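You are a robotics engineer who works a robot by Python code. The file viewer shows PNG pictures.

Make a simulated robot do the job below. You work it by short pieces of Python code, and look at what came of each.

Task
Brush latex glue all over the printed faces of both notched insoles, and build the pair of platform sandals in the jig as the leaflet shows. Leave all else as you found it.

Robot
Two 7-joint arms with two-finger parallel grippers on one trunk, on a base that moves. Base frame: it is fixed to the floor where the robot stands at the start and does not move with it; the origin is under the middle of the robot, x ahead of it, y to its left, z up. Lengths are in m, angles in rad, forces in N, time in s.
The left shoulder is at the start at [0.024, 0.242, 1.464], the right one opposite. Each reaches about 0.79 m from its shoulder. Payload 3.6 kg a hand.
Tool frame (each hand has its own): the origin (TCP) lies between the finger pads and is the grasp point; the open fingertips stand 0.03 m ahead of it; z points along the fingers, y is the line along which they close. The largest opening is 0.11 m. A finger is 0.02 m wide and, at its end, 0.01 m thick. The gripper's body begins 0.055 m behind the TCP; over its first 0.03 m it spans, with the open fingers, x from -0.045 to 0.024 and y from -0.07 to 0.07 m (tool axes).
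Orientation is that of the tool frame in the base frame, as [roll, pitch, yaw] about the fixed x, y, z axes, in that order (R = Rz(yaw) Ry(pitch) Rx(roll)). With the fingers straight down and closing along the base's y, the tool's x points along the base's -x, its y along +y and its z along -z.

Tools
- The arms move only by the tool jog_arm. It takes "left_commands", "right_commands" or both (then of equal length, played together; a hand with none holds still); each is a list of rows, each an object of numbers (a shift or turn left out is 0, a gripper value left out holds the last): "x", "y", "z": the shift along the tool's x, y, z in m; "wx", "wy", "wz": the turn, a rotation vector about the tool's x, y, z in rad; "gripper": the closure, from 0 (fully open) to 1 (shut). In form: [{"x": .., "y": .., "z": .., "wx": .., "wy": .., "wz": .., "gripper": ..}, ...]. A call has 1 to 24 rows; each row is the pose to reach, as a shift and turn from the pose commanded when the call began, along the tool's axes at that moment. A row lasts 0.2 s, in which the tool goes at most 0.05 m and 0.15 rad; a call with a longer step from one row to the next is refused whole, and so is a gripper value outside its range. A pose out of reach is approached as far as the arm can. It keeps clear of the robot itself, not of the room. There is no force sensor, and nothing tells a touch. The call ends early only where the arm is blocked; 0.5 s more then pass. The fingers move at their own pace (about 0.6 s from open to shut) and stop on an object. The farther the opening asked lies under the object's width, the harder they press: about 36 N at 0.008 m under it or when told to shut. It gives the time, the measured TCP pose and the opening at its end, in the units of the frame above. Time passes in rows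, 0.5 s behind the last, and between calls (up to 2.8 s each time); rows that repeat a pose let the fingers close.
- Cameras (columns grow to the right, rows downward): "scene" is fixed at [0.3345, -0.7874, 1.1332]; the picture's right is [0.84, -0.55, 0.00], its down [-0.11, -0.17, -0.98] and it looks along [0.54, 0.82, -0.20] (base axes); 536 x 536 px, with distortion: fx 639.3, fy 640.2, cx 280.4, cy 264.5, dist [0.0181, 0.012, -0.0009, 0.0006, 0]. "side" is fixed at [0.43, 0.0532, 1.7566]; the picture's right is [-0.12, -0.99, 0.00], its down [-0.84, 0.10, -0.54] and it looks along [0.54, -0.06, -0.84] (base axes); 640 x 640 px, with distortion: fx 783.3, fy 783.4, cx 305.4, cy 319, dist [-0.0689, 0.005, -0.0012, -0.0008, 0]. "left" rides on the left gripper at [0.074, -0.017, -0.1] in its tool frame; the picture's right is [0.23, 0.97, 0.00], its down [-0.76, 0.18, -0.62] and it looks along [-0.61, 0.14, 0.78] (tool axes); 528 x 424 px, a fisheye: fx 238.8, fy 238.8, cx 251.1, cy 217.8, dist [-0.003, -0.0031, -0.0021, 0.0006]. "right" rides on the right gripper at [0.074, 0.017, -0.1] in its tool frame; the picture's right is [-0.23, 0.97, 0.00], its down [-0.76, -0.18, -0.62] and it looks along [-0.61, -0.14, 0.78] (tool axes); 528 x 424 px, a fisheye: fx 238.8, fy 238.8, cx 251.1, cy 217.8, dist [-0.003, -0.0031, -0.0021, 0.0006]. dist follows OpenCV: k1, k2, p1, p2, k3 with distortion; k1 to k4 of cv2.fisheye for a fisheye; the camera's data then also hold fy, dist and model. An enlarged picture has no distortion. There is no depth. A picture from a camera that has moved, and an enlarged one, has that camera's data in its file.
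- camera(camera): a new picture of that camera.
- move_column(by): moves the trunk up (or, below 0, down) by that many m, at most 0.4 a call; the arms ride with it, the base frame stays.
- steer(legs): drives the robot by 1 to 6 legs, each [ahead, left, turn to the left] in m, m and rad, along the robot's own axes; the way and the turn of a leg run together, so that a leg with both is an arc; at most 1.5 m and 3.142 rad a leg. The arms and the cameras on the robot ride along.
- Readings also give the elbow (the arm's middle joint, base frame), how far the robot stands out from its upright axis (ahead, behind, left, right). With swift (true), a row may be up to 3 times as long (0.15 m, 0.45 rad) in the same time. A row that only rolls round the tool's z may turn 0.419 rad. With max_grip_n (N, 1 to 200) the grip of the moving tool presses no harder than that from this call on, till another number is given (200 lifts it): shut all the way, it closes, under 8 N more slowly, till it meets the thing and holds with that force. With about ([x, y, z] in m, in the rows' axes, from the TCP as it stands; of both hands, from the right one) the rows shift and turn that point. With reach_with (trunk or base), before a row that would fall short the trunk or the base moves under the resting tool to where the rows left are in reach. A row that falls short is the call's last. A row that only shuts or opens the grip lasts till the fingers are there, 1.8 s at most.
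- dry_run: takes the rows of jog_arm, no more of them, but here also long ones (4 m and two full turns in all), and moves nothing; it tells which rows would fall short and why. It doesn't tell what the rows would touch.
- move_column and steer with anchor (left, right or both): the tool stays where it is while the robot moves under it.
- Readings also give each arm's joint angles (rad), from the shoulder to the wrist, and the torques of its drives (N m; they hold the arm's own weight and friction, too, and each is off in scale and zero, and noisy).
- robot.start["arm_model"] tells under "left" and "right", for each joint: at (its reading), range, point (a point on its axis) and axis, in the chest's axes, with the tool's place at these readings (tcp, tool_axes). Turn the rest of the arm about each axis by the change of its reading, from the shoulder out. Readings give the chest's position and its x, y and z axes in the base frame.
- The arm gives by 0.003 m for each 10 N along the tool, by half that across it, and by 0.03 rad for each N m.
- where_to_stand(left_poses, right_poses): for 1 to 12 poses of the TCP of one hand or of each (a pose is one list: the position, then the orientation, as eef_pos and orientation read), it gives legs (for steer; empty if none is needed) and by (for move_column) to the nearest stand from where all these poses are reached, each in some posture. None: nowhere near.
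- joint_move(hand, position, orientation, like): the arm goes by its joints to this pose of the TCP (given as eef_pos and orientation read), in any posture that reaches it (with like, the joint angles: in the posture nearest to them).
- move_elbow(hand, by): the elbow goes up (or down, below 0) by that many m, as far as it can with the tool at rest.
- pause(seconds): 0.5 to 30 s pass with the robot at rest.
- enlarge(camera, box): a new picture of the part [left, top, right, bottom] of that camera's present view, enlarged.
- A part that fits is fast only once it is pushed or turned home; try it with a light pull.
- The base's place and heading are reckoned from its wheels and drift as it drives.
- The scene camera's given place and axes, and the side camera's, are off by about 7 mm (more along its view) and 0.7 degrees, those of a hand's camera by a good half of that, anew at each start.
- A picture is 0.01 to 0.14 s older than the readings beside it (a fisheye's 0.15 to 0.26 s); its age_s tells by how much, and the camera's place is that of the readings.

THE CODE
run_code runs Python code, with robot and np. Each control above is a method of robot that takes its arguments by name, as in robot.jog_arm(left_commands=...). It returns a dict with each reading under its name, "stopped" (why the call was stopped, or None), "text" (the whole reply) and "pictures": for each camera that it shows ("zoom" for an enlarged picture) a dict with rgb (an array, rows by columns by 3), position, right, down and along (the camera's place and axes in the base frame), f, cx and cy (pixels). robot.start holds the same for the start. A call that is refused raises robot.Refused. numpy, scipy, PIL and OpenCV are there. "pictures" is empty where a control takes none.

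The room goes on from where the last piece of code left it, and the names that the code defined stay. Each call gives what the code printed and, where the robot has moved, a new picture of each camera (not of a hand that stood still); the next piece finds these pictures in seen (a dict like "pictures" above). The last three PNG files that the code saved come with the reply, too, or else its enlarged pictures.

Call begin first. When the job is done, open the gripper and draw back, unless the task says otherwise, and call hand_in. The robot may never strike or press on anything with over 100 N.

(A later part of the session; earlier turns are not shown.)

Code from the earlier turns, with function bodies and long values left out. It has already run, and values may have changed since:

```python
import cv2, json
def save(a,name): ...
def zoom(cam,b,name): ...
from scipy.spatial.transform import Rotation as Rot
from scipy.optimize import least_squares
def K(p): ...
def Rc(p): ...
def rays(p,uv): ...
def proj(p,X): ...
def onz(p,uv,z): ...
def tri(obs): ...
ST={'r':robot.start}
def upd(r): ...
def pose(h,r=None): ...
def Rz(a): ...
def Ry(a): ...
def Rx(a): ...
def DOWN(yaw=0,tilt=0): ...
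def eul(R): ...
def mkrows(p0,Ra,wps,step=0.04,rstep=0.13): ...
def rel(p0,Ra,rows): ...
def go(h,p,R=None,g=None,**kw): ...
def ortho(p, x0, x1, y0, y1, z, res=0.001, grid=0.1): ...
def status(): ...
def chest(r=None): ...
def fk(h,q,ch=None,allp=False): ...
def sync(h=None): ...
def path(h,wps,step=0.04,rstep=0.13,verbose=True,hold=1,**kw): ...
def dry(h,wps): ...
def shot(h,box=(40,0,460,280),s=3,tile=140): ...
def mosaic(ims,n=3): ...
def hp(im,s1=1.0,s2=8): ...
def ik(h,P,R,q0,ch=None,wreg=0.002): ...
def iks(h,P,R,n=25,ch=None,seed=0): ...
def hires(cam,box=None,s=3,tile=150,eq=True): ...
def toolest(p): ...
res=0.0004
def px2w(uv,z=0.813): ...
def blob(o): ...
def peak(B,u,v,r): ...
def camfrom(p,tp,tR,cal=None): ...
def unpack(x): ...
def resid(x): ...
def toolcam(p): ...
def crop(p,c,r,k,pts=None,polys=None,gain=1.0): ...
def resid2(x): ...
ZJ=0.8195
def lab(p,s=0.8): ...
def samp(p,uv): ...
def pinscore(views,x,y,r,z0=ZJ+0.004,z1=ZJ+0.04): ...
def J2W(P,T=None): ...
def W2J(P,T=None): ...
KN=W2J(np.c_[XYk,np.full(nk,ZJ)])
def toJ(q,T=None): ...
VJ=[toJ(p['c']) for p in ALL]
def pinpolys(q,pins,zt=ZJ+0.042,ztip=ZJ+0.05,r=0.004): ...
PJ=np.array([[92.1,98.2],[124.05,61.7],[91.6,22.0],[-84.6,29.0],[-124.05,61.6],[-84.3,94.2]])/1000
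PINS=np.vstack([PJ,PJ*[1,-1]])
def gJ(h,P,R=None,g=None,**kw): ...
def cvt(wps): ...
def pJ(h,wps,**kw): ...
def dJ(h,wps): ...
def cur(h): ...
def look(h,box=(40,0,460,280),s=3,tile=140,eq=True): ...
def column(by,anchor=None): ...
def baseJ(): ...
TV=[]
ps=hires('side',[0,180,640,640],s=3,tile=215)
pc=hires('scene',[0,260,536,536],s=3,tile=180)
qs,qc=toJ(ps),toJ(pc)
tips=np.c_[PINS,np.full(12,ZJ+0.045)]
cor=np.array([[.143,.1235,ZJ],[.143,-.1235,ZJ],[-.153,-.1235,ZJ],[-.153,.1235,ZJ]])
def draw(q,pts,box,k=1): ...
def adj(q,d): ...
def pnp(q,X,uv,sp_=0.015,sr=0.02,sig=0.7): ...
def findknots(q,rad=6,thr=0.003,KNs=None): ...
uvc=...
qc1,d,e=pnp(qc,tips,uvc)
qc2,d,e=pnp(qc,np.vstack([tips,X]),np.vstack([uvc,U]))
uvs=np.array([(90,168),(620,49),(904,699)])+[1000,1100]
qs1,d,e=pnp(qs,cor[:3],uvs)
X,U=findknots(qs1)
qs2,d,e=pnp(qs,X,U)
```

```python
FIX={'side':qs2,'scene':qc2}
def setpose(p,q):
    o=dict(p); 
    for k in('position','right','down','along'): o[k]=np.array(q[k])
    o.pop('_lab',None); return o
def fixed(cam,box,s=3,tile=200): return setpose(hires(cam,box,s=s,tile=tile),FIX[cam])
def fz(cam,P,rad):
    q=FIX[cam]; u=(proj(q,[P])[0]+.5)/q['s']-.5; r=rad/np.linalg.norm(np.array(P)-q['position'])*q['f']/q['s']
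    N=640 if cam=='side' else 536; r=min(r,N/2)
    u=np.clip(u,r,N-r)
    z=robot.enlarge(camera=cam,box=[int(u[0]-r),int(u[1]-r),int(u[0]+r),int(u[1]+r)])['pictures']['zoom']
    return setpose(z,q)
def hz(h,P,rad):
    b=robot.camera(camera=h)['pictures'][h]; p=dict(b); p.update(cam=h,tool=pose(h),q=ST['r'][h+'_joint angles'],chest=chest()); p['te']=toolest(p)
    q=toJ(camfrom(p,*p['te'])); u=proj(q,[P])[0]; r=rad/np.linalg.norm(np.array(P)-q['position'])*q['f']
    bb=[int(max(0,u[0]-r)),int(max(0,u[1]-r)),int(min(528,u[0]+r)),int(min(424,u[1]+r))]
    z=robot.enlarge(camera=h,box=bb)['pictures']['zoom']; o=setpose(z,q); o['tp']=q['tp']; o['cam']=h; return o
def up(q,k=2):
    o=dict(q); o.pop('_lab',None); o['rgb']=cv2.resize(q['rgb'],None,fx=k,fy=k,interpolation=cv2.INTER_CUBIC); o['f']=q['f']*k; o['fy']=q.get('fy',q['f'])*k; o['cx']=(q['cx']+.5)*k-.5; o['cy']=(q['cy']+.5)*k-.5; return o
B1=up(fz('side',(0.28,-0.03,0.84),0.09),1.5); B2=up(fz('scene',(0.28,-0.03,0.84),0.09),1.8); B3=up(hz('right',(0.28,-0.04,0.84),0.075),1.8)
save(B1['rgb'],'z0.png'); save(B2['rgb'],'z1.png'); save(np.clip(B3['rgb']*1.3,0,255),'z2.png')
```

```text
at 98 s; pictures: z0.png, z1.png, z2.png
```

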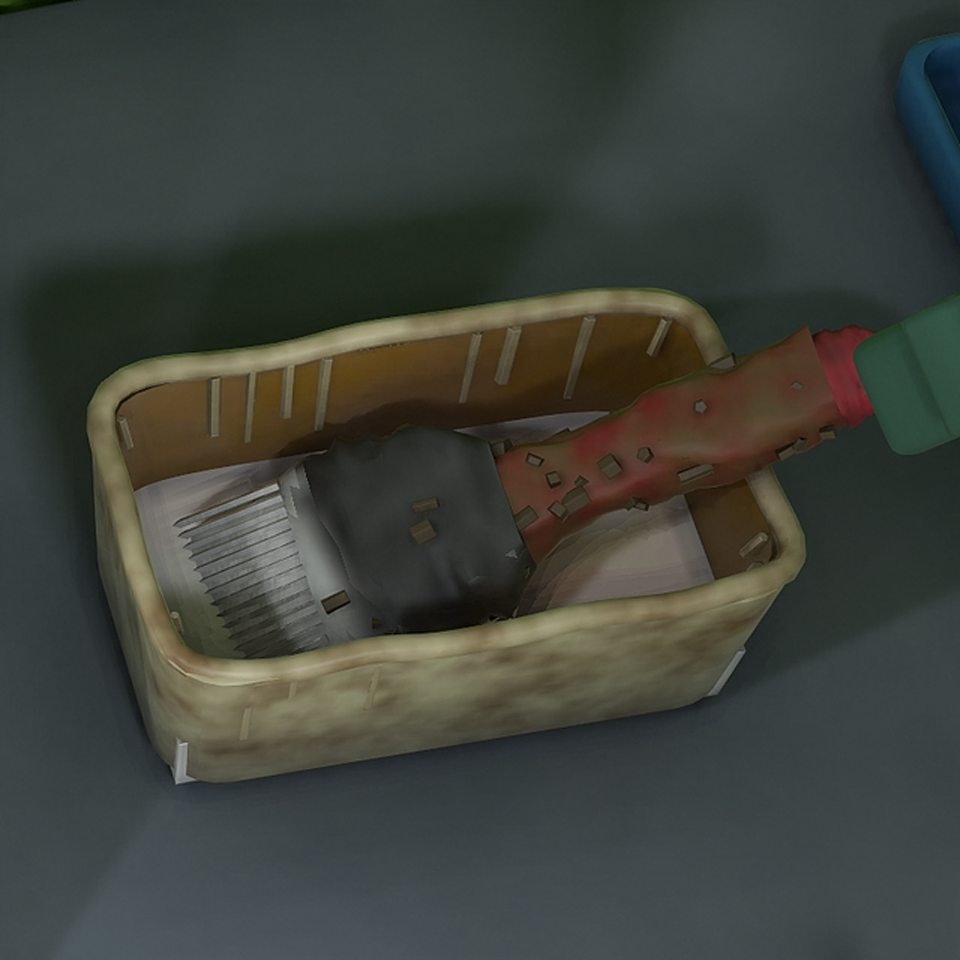

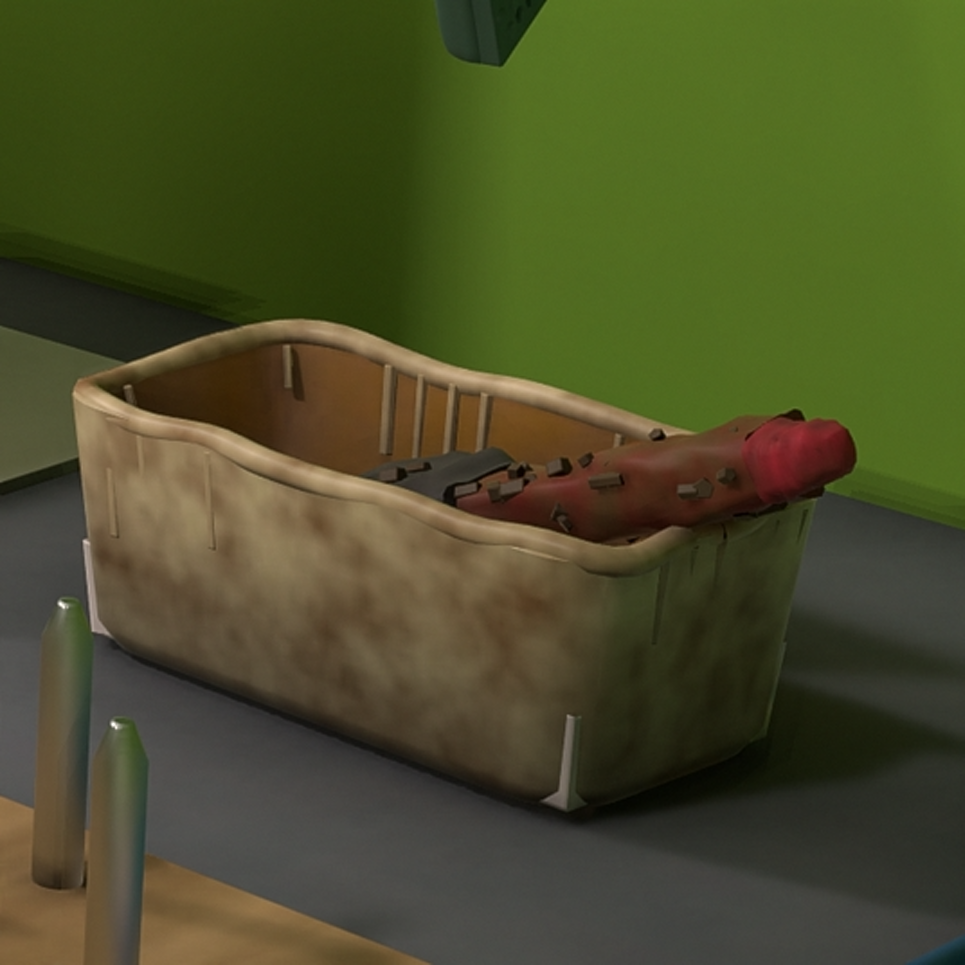

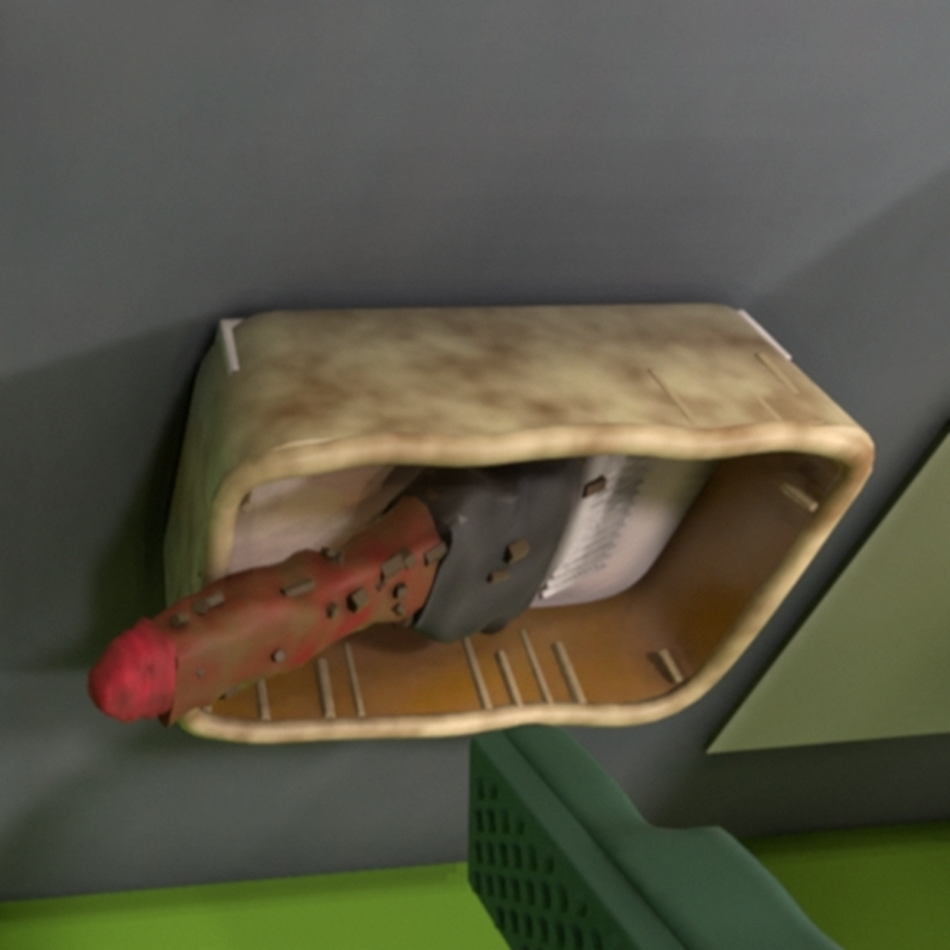

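```python
def T(name,*o): X,e=tri(o); print(name,X,e); return X
T('blob top',(B1,(701,407)),(B2,(657,434)),(B3,(278,656)))
T('blob sq',(B1,(610,465)),(B2,(559,467)),(B3,(358,600)))
T('long side',(B1,(695,472)),(B2,(606,480)),(B3,(299,587)))
T('small near end',(B1,(797,385)),(B3,(200,675)))
T('head blob',(B1,(423,531)),(B2,(393,473)),(B3,(517,550)))
T('ferrule blob',(B1,(336,602)),(B3,(596,487)))
T('red end',(B2,(826,450)),(B3,(118,686)))
T('tub corner near right bottom',(B1,(712,697)),(B2,(568,810)),(B3,(222,321)))
T('tub corner near left bottom',(B1,(178,783)),(B2,(95,632)),(B3,(741,311)))
T('glue corner top near right',(B1,(741,650)),(B2,(573,716)),(B3,(234,369)))
T('rim near left',(B1,(180,665)),(B2,(84,392)),(B3,(860,445)))
T('rim near right',(B1,(790,560)),(B2,(625,560)),(B3,(237,478)))
T('rim far left',(B1,(105,395)),(B2,(290,329)),(B3,(675,705)))
T('bristle far end',(B1,(180,522)),(B3,(597,600)))
T('bristle root far',(B1,(276,485)),(B3,(541,597)))
save(ortho(B1,0.22,0.35,-0.12,0.06,0.85,0.0002,0.02),'z0.png')
save(ortho(B1,0.22,0.35,-0.12,0.06,0.815,0.0002,0.02),'z1.png')
```

```text
blob top [ 0.2739 -0.0672  0.8614] [0.0005, 0.0004, 0.0008]
blob sq [ 0.2713 -0.0503  0.8516] [0.0003, 0.0004, 0.0006]
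long side [ 0.2646 -0.0639  0.8543] [0.0004, 0.0004, 0.0007]
small near end [ 0.2705 -0.0836  0.8683] [0.0007, 0.0007]
head blob [ 0.2717 -0.0158  0.8411] [0.0003, 0.0003, 0.0005]
ferrule blob [0.2665 0.0014 0.8314] [0.0005, 0.0005]
red end [ 0.2746 -0.0984  0.8661] [0.0001, 0.0001]
tub corner near right bottom [ 0.2474 -0.0712  0.8011] [0.0008, 0.0003, 0.0007]
tub corner near left bottom [0.252  0.0338 0.8015] [0.0005, 0.0005, 0.0008]
glue corner top near right [ 0.2454 -0.0727  0.8191] [0.0003, 0.0003, 0.0005]
rim near left [0.2508 0.0381 0.8464] [0.0002, 0.0005, 0.0004]
rim near right [ 0.2471 -0.0778  0.8471] [0.001, 0.0014, 0.0007]
rim far left [0.3103 0.0349 0.8485] [0.0005, 0.0012, 0.0015]
bristle far end [0.2988 0.0205 0.8234] [0.0037, 0.0037]
bristle root far [0.2958 0.0033 0.8287] [0.0006, 0.0006]
at 98 s; pictures: z0.png, z1.png
```

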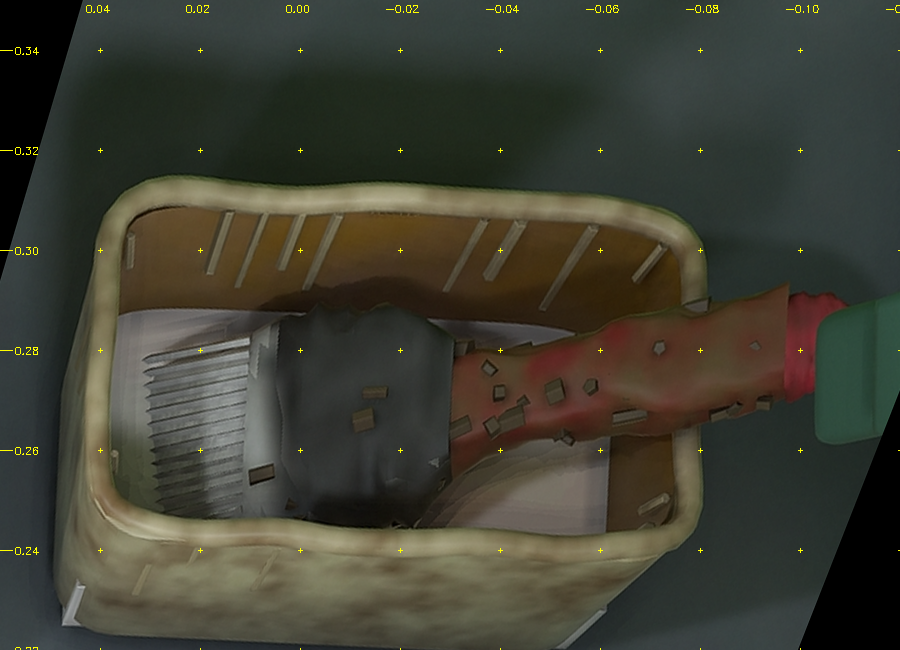

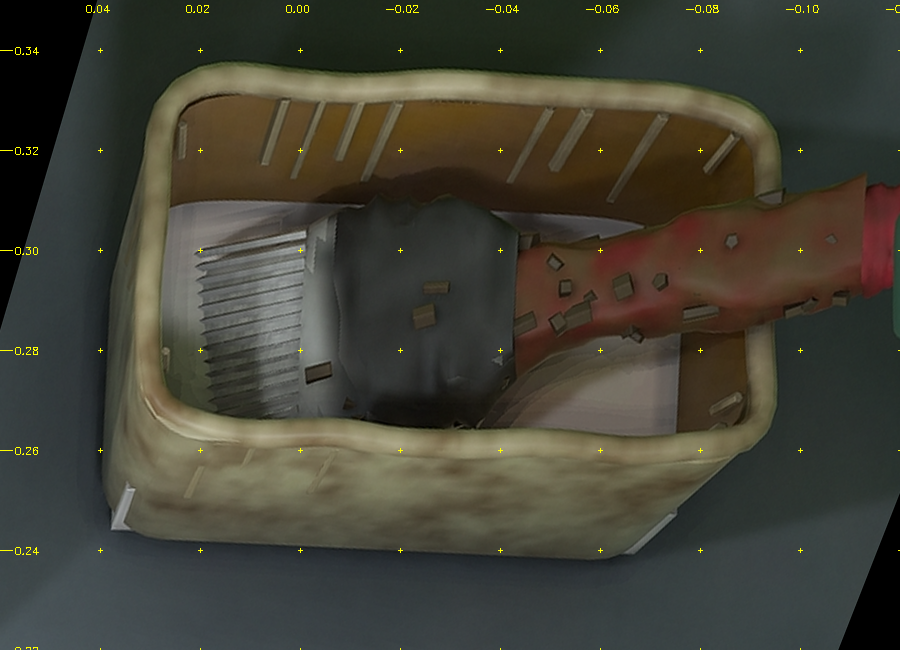

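```python
p=zoom('side',[105,232,190,317],'z0.png'); save(np.clip(up(p,1.5)['rgb']*1.8,0,255),'z0.png')
p=zoom('scene',[235,230,295,290],'z1.png'); save(np.clip(up(p,1.5)['rgb']*1.2,0,255),'z1.png')
p=zoom('side',[205,345,300,420],'z2.png'); save(np.clip(up(p,1.5)['rgb']*1.5,0,255),'z2.png')
```

```text
at 98 s; pictures: z0.png, z1.png, z2.png
```

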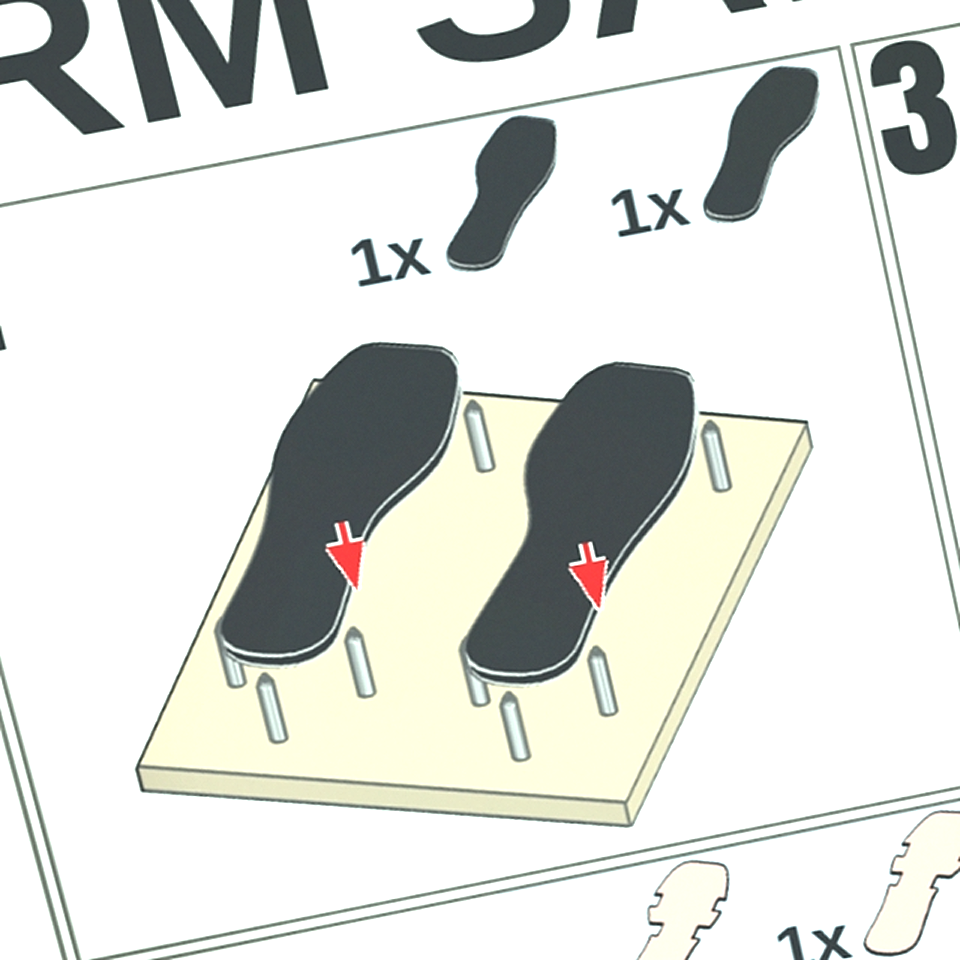

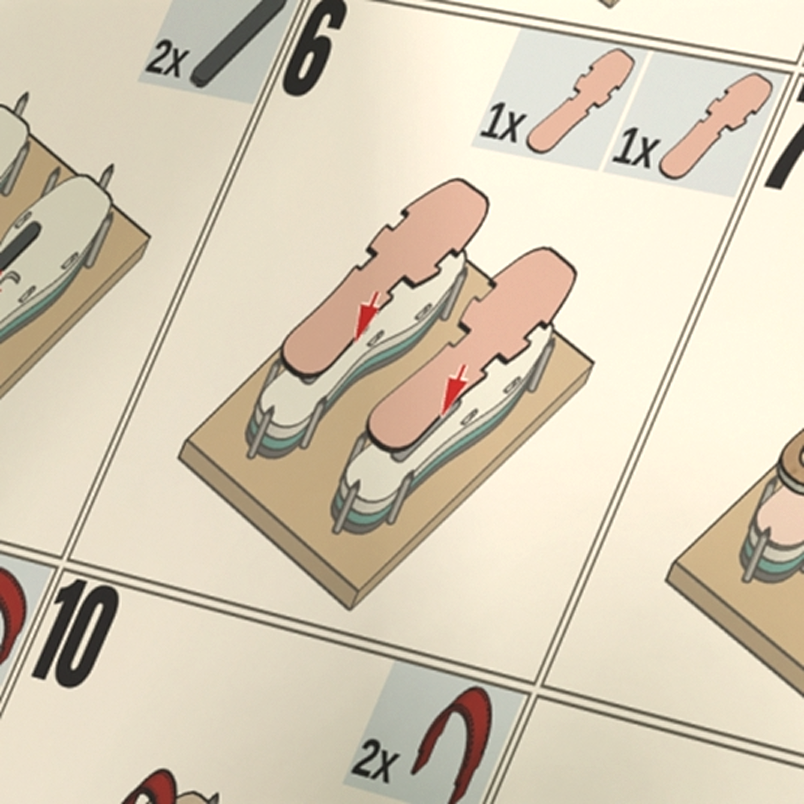

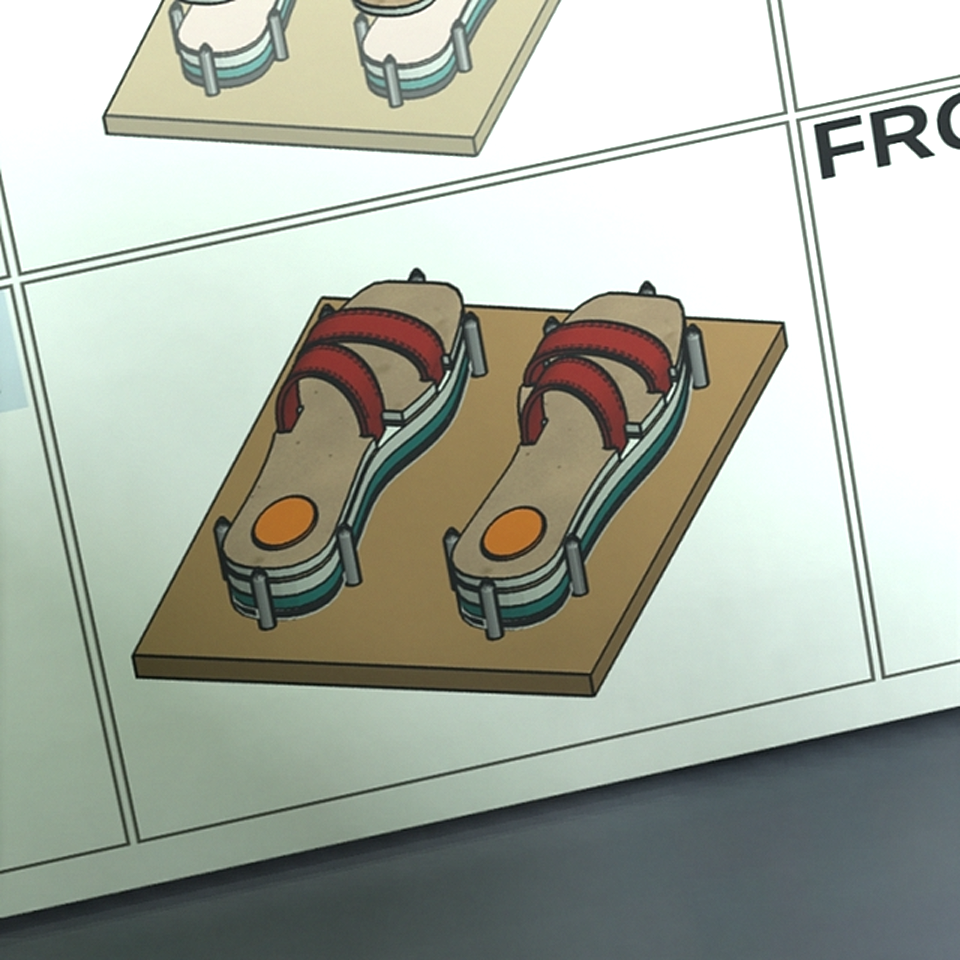

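```python
def stereo(a,b,x,y,r,zs=np.arange(0.800,0.835,0.0005),rs=0.0003,ry=None,axis=1):
    ry=ry or r; best=[]
    for z in zs:
        A=hp(ortho(a,x-r,x+r,y-ry,y+ry,z,rs,0),1,6); B_=hp(ortho(b,x-r-0.003,x+r+0.003,y-ry,y+ry,z,rs,0),1,6)
        m=cv2.matchTemplate(B_,A[:, :B_.shape[1]],cv2.TM_CCOEFF_NORMED); best.append((m.max(),z,(np.argmax(m)*rs-0.003)))
    return np.round(max(best),4)
print('insole1',stereo(TV[0],TV[1],-0.05,-0.225,0.02))
print('insole1',stereo(TV[0],TV[1],0.065,-0.22,0.02))
print('insole2',stereo(TV[0],TV[1],-0.07,-0.32,0.02))
print('outsole',stereo(TV[0],TV[1],-0.088,-0.417,0.013))
print('white slot',stereo(TV[0],TV[1],0.04,-0.55,0.012,ry=0.008))
print('white slot',stereo(TV[0],TV[1],-0.008,-0.49,0.012,ry=0.005))
print('cover',stereo(TV[2],TV[3],0.27,-0.325,0.022))
print('outsole far',stereo(TV[2],TV[3],0.265,-0.505,0.015))
print('rail',stereo(TV[0],TV[1],0.063,-0.17,0.008))
print('side/ins',stereo(qs2,TV[0],0.07,-0.21,0.015))
E1=up(fz('scene',(0.11,-0.22,0.815),0.06),1.8); save(np.clip(E1['rgb']*1.3,0,255),'z0.png')
```

```text
insole1 [ 0.9398  0.815  -0.0003]
insole1 [ 0.7683  0.814  -0.    ]
insole2 [ 0.9455  0.815  -0.    ]
outsole [ 0.9062  0.8205 -0.    ]
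white slot [0.7938 0.8235 0.0003]
white slot [0.9395 0.824  0.0003]
cover [0.6283 0.8185 0.003 ]
outsole far [ 0.7319  0.817  -0.0006]
rail [ 0.8225  0.811  -0.0003]
side/ins [ 0.9197  0.8115 -0.0006]
at 98 s; pictures: z0.png
```

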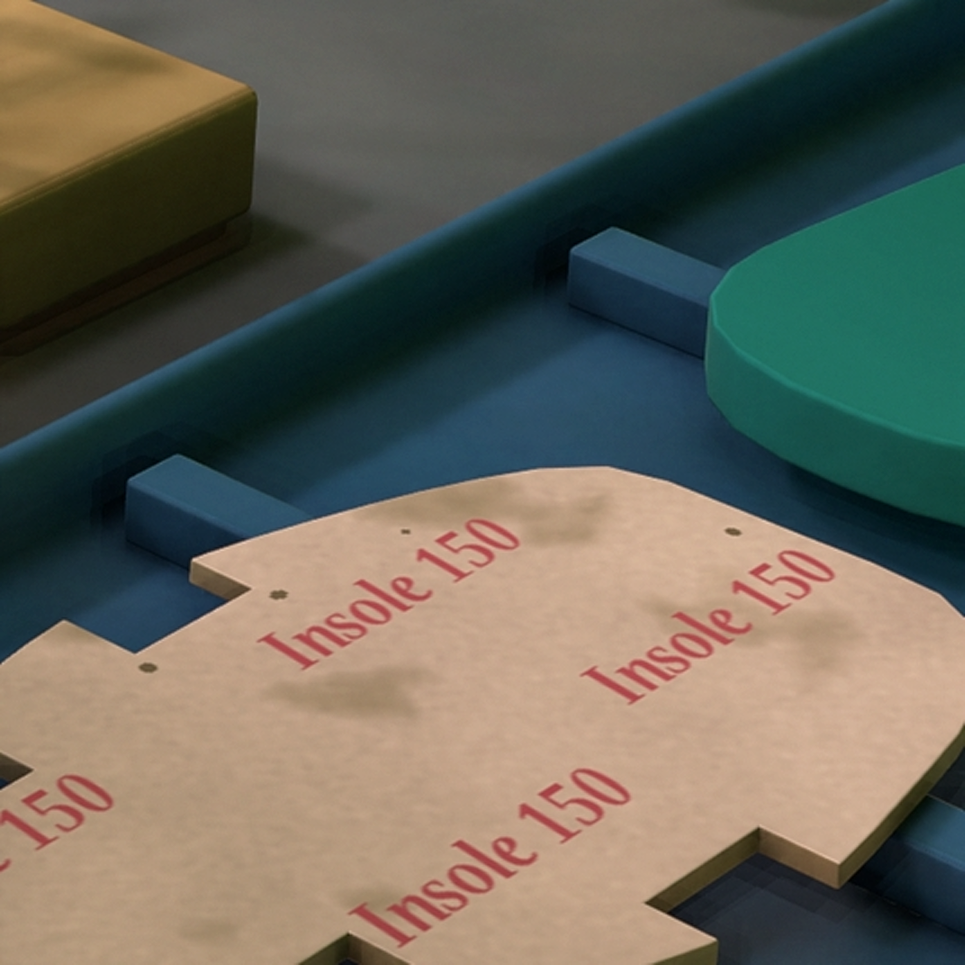

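```python
ZR=0.8115; TH={'out':0.006,'teal':0.010,'white':0.012,'ins':0.003,'cov':0.006}
def seg(q,kind,cx,cy,z,rs=0.00025):
    x0,x1,y0,y1=cx-0.135,cx+0.135,cy-0.048,cy+0.048
    o=cv2.GaussianBlur(ortho(q,x0,x1,y0,y1,z,rs,0),(0,0),1.2).astype(float)+2
    if kind=='teal': m=o[...,1]/o[...,2]>0.98
    else: m=o[...,0]/o[...,2]>0.75
    m=cv2.morphologyEx((m&(o.sum(2)>20)).astype(np.uint8),cv2.MORPH_OPEN,np.ones((5,5)))
    n,l=cv2.connectedComponents(m); m=(l==l[l.shape[0]//2,l.shape[1]//2]).astype(np.uint8)
    c=max(cv2.findContours(m,cv2.RETR_EXTERNAL,cv2.CHAIN_APPROX_NONE)[0],key=len)[:,0]
    im=np.clip(o*1.6,0,255).astype(np.uint8); cv2.polylines(im,[c],True,(255,0,255),1)
    return np.c_[x1-c[:,1]*rs,y1-c[:,0]*rs],im
PARTS={'ins1':('ins',-0.015,-0.222,TV[0]),'ins2':('ins',-0.015,-0.319,TV[0]),'outN':('out',-0.015,-0.417,TV[1]),'whiteN':('white',-0.015,-0.513,TV[1]),'covN':('cov',-0.015,-0.610,TV[1]),
'teal1':('teal',0.24,-0.219,TV[3]),'covF':('cov',0.238,-0.322,TV[3]),'teal3':('teal',0.24,-0.416,TV[2]),'outF':('out',0.24,-0.512,TV[2]),'whiteF':('white',0.24,-0.61,TV[2])}
CT={}; ims=[]
for n,(k,x,y,q) in PARTS.items():
    CT[n],im=seg(q,k,x,y,ZR+TH[k]); ims.append(im[:1080,:384])
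save(np.hstack(ims[:5]),'z0.png'); save(np.hstack(ims[5:]),'z1.png')
```

```text
at 98 s; pictures: z0.png, z1.png
```

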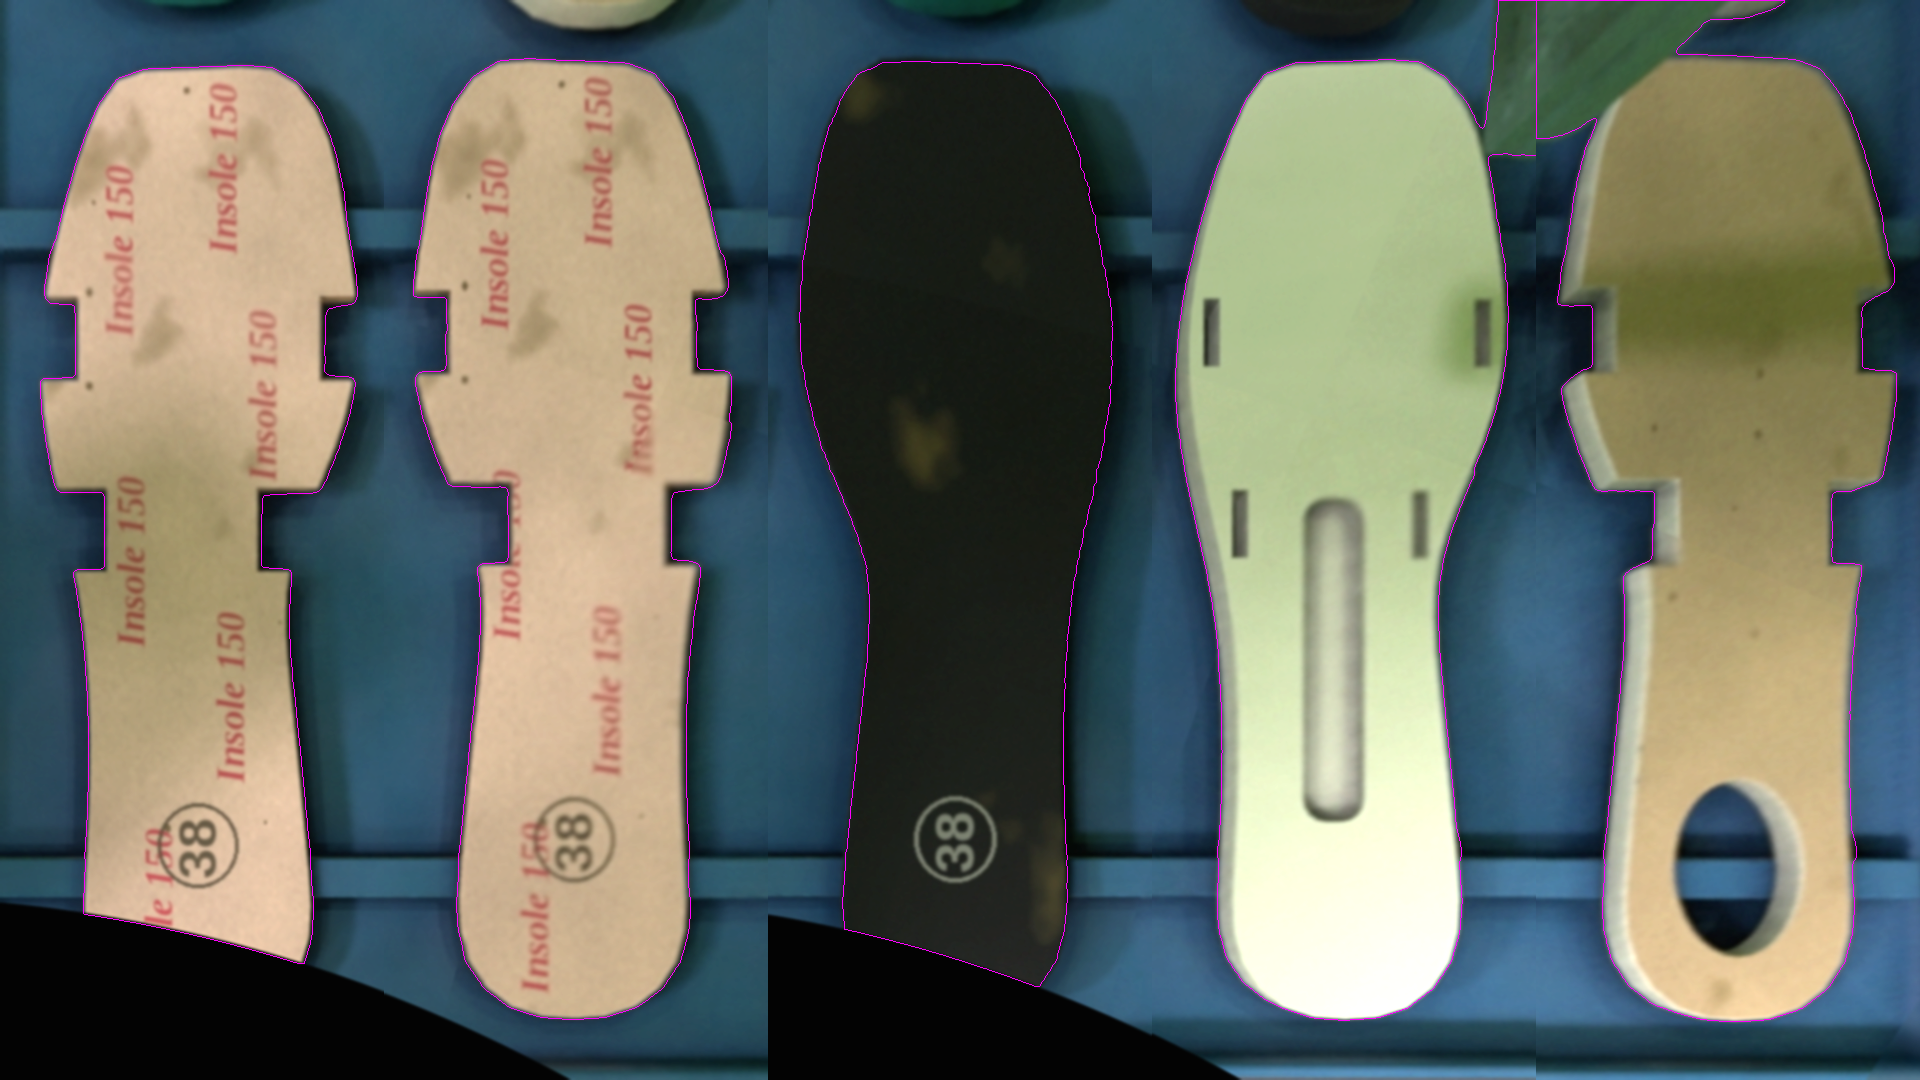

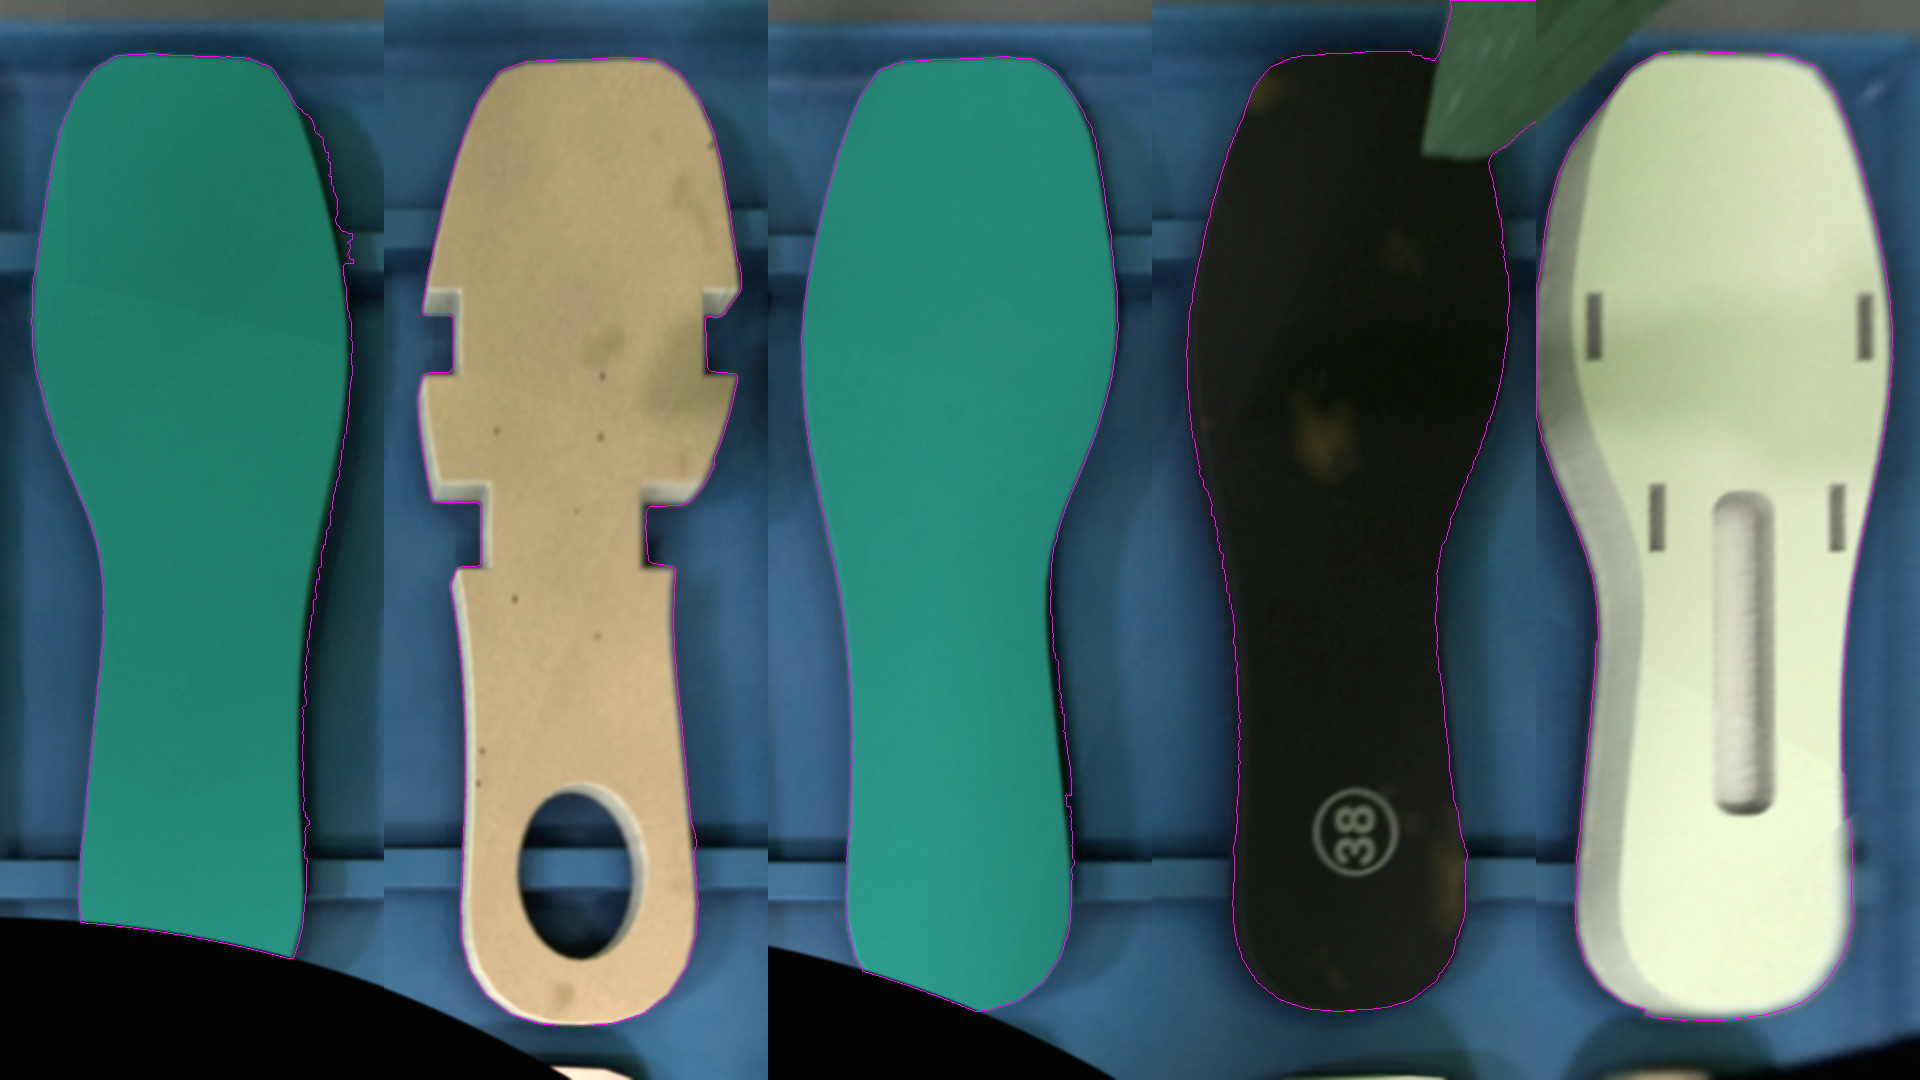

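```python
from scipy.spatial import cKDTree
from scipy.ndimage import gaussian_filter1d as gf
def xf(P,t): 
    c,s_=np.cos(t[2]),np.sin(t[2]); return np.asarray(P)[:,:2]@np.array([[c,s_],[-s_,c]])+t[:2]
def icp(A,Bp,t0,sc=0.0004):
    tr=cKDTree(Bp); s=least_squares(lambda t:tr.query(xf(A,t))[0],t0,loss='cauchy',f_scale=sc,x_scale=[.001,.001,.01]); return s.x,np.median(s.fun)
a=CT['teal3']; a=a-[a[:,0].max()-0.1195,-0.416]; a=a[a[:,0]>-0.095]
b=CT['ins2']*[1,-1]; b=b-[b[:,0].max()-0.1195,0.318]
t,e=icp(b[::3],a,np.zeros(3)); print(t,e); b=xf(b,t)
a2=CT['outN']*[1,-1]; a2=a2-[a2[:,0].max()-0.1195,0.416]; a2=a2[a2[:,0]>-0.09]; t,e=icp(a2[::3],a,np.zeros(3)); print(t,e); a2=xf(a2,t)
pts=np.vstack([a[(a[:,0]>-0.03)|(a[:,1]>0)],b[b[:,0]<-0.03]])
def side_(sg):
    xs=np.arange(-0.10,0.1001,0.001); return np.c_[xs,gf([np.median(pts[(abs(pts[:,0]-x)<0.0007)&(sg*pts[:,1]>0),1]) for x in xs],1,mode='nearest')]
def cap(sg):
    c=np.array([sg*0.10,0]); d=pts[sg*pts[:,0]>0.10]-c; an=np.arctan2(d[:,1],sg*d[:,0]); r=np.hypot(*d.T); aa=np.linspace(-1.52,1.52,70)
    rr=np.array([np.median(r[np.argsort(abs(an-x))[:5]]) for x in aa]); return c+np.c_[sg*rr*np.cos(aa),rr*np.sin(aa)]
TPL=np.vstack([side_(-1),cap(1),side_(1)[::-1],cap(-1)[::-1]])
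pl_=PJ-[0,0.0616]
s=least_squares(lambda v:cKDTree(xf(TPL,v[:3])).query(pl_)[0]-0.004-v[3],[0,0,0,0.001],x_scale=[.001,.001,.01,.001]); print(s.x,s.fun)
TPL=xf(TPL,s.x[:3]); print(TPL.min(0),TPL.max(0))
for x in np.arange(-0.09,0.02,0.01):
    m=abs(TPL[:,0]-x)<0.0007; print(round(x,3),TPL[m,1].max().round(4),TPL[m,1].min().round(4),np.ptp(TPL[m,1]).round(4))
save(ortho(VJ[0],-0.25,0.2,-0.2,0.6,0.8005,0.0008,0.05),'z0.png')
CZ=np.array([0.9627,1.0637,1.1639,1.263,1.3626,1.4636]); CX=np.array([.1476,.0997,.0598,.0311,.0116,.0037]); CP=np.array([.4248,.2826,.170,.088,.0361,.0103])
def chestJ(bx,by,bh,z): return np.array([bx,by,0])+Rz(bh)@[np.interp(z,CZ,CX),0,z],Rz(bh)@Ry(np.interp(z,CZ,CP))
Q0=np.array([0.8,0.4,-0.3,1.2,1.0,-1.8,0.8])
for roll in (0,0.2,0.35):
  for tl in (0.5,0.75):
    bax=np.array([0,np.cos(0.42),-np.sin(0.42)])
    R=Rot.from_rotvec(-roll*bax).as_matrix()@DOWN(-np.pi/2,tl)
    for z in(1.16,1.08):
        q,e=ik('right',np.array([0.275,-0.10,0.875]),R,Q0,chestJ(-0.47,0.04,0.0,z),0.0002); print(roll,tl,z,R[:,2].round(2),q.round(2),round(e,3))
```

```text
[-0.0001 -0.0006  0.0056] 0.0007667923171321553
[-0.      0.0003 -0.0012] 0.00038346660033409434
[ 0.001   0.0005 -0.0036  0.0002] [ 0.0004 -0.0001  0.0004 -0.0004  0.     -0.0004]
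[-0.1199 -0.0391] [0.1204 0.0401]
-0.09 0.0293 -0.0293 0.0585
-0.08 0.029 -0.0288 0.0577
-0.07 0.0284 -0.0278 0.0562
-0.06 0.0281 -0.0268 0.0549
-0.05 0.0281 -0.0258 0.0539
-0.04 0.0283 -0.0246 0.053
-0.03 0.0289 -0.0236 0.0524
-0.02 0.0298 -0.0223 0.0521
-0.01 0.0314 -0.022 0.0534
-0.0 0.0335 -0.0236 0.0571
0.01 0.0357 -0.0267 0.0624
0 0.5 1.16 [-0.    0.48 -0.88] [ 1.47 -0.01 -0.08  0.19  1.07 -1.66  2.06] 0.061
0 0.5 1.08 [-0.    0.48 -0.88] [ 1.69 -0.04  0.24  0.19  0.87 -1.9   2.2 ] 0.026
0 0.75 1.16 [-0.    0.68 -0.73] [ 1.44  0.04 -0.05  0.19  1.31 -1.67  1.97] 0.066
0 0.75 1.08 [-0.    0.68 -0.73] [ 1.65  0.03  0.1   0.19  1.27 -1.89  2.14] 0.028
0.2 0.5 1.16 [ 0.12  0.48 -0.87] [ 1.47  0.   -0.22  0.19  1.17 -1.52  1.85] 0.042
0.2 0.5 1.08 [ 0.12  0.48 -0.87] [ 1.68 -0.01 -0.08  0.19  1.13 -1.76  2.  ] 0.007
0.2 0.75 1.16 [ 0.08  0.68 -0.72] [ 1.43  0.05 -0.13  0.19  1.37 -1.58  1.75] 0.054
0.2 0.75 1.08 [ 0.08  0.68 -0.72] [ 1.64  0.05 -0.    0.19  1.33 -1.8   1.92] 0.016
0.35 0.5 1.16 [ 0.21  0.49 -0.84] [ 1.46  0.01 -0.31  0.19  1.24 -1.42  1.69] 0.029
0.35 0.5 1.08 [ 0.21  0.49 -0.84] [ 1.52  0.01 -0.08  0.52  1.18 -1.84  2.  ] 0.0
0.35 0.75 1.16 [ 0.13  0.69 -0.71] [ 1.42  0.06 -0.18  0.19  1.42 -1.52  1.58] 0.046
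0.35 0.75 1.08 [ 0.13  0.69 -0.71] [ 1.63  0.06 -0.12  0.19  1.44 -1.73  1.75] 0.008
at 98 s; pictures: z0.png
```

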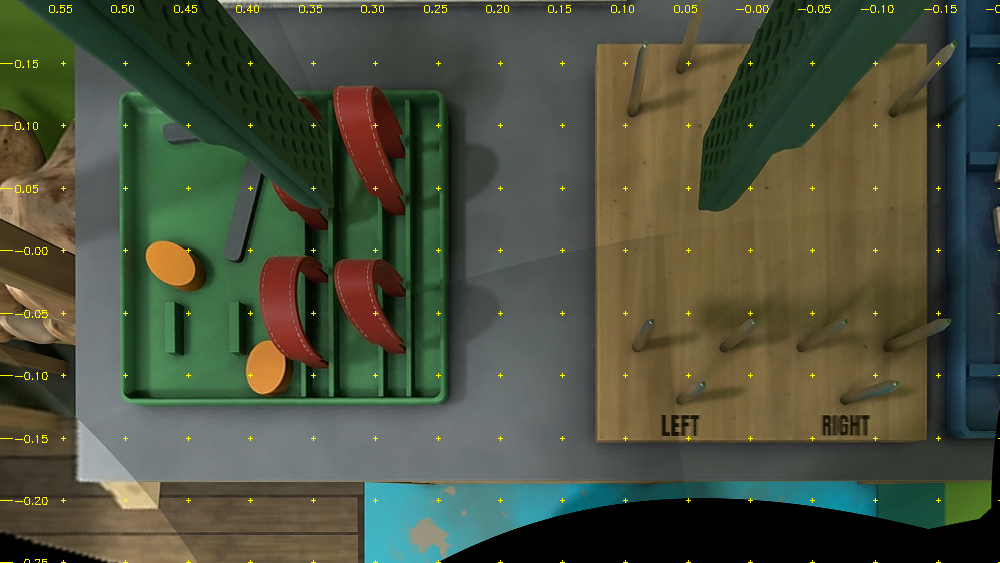

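```python
gJ('right',(0.02,-0.20,1.0),DOWN(0,-0.35))
column(0.12,'both')
wl=[((-0.20,0.42,1.02),DOWN(0.5,-0.4)),((-0.36,0.50,1.0),DOWN(1.0,-0.3))]
print(dJ('left',wl))
pJ('left',wl); status()
def drive(x,y,h=0.0):
    b=baseJ(); d=Rz(b[2]).T@np.array([x-b[0],y-b[1],0]); dh=h-b[2]
    if abs(dh)<0.012: dh=0
    r=upd(robot.steer(legs=[[float(d[0]),float(d[1]),float(dh)]])); sync()
    print('drive',r['stopped'],baseJ(),[l for l in r['text'].split('\n') if not l.startswith(('left_','right_','chest','clock','trunk'))]); return r
drive(-0.47,0.04,-0.005)
```

```text
right J [ 0.0207 -0.2001  1.    ] err mm [ 0.7 -0.1  0. ] rot [-0.004 -0.001 -0.002] w 0.1101 elb z 1.0539 t 100.2
column None [0.2493, -0.3143, 1.3022] L [-0.0504  0.2698  1.0216] R [ 0.0197 -0.1996  1.0004] elb 1.0263 1.1093 []
every row is in reach
left J [-0.3605  0.5008  1.0034] err mm [-0.5  0.8  3.4] rot [ 0.005  0.003 -0.005] w 0.11 elb z 1.0549 t 105.3
clock 105.3
left_eef_pos [0.3095, 0.2447, 1.0034]
left_joint angles [-0.541, 0.326, 1.08, 2.325, 1.511, -2.328, 1.332]
left_elbow [0.08, 0.0366, 1.0549]
right_eef_pos [0.7708, -0.4062, 1.0005]
right_joint angles [0.857, 0.408, -0.85, 1.66, 1.274, -2.028, 1.48]
right_elbow [0.5274, -0.6336, 1.1093]
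trunk travel left (down, up) [-0.415, 0.348]
robot x, y, heading [0.2282, -0.3176, 0.096]
stands out [0.553, 0.314, 0.6, 0.421]
chest position [0.2498, -0.3143, 1.3018]
chest axes [[0.9924, 0.1048, -0.0651], [-0.105, 0.9945, 0.0], [0.0647, 0.0068, 0.9979]]
drive None [-0.4715  0.0384  0.0033] ['robot x, y, heading: [0.2531, -0.2275, 0.12]', 'stands out: [0.553, 0.316, 0.6, 0.422]']
at 107 s; pictures: scene, right, left, side
```

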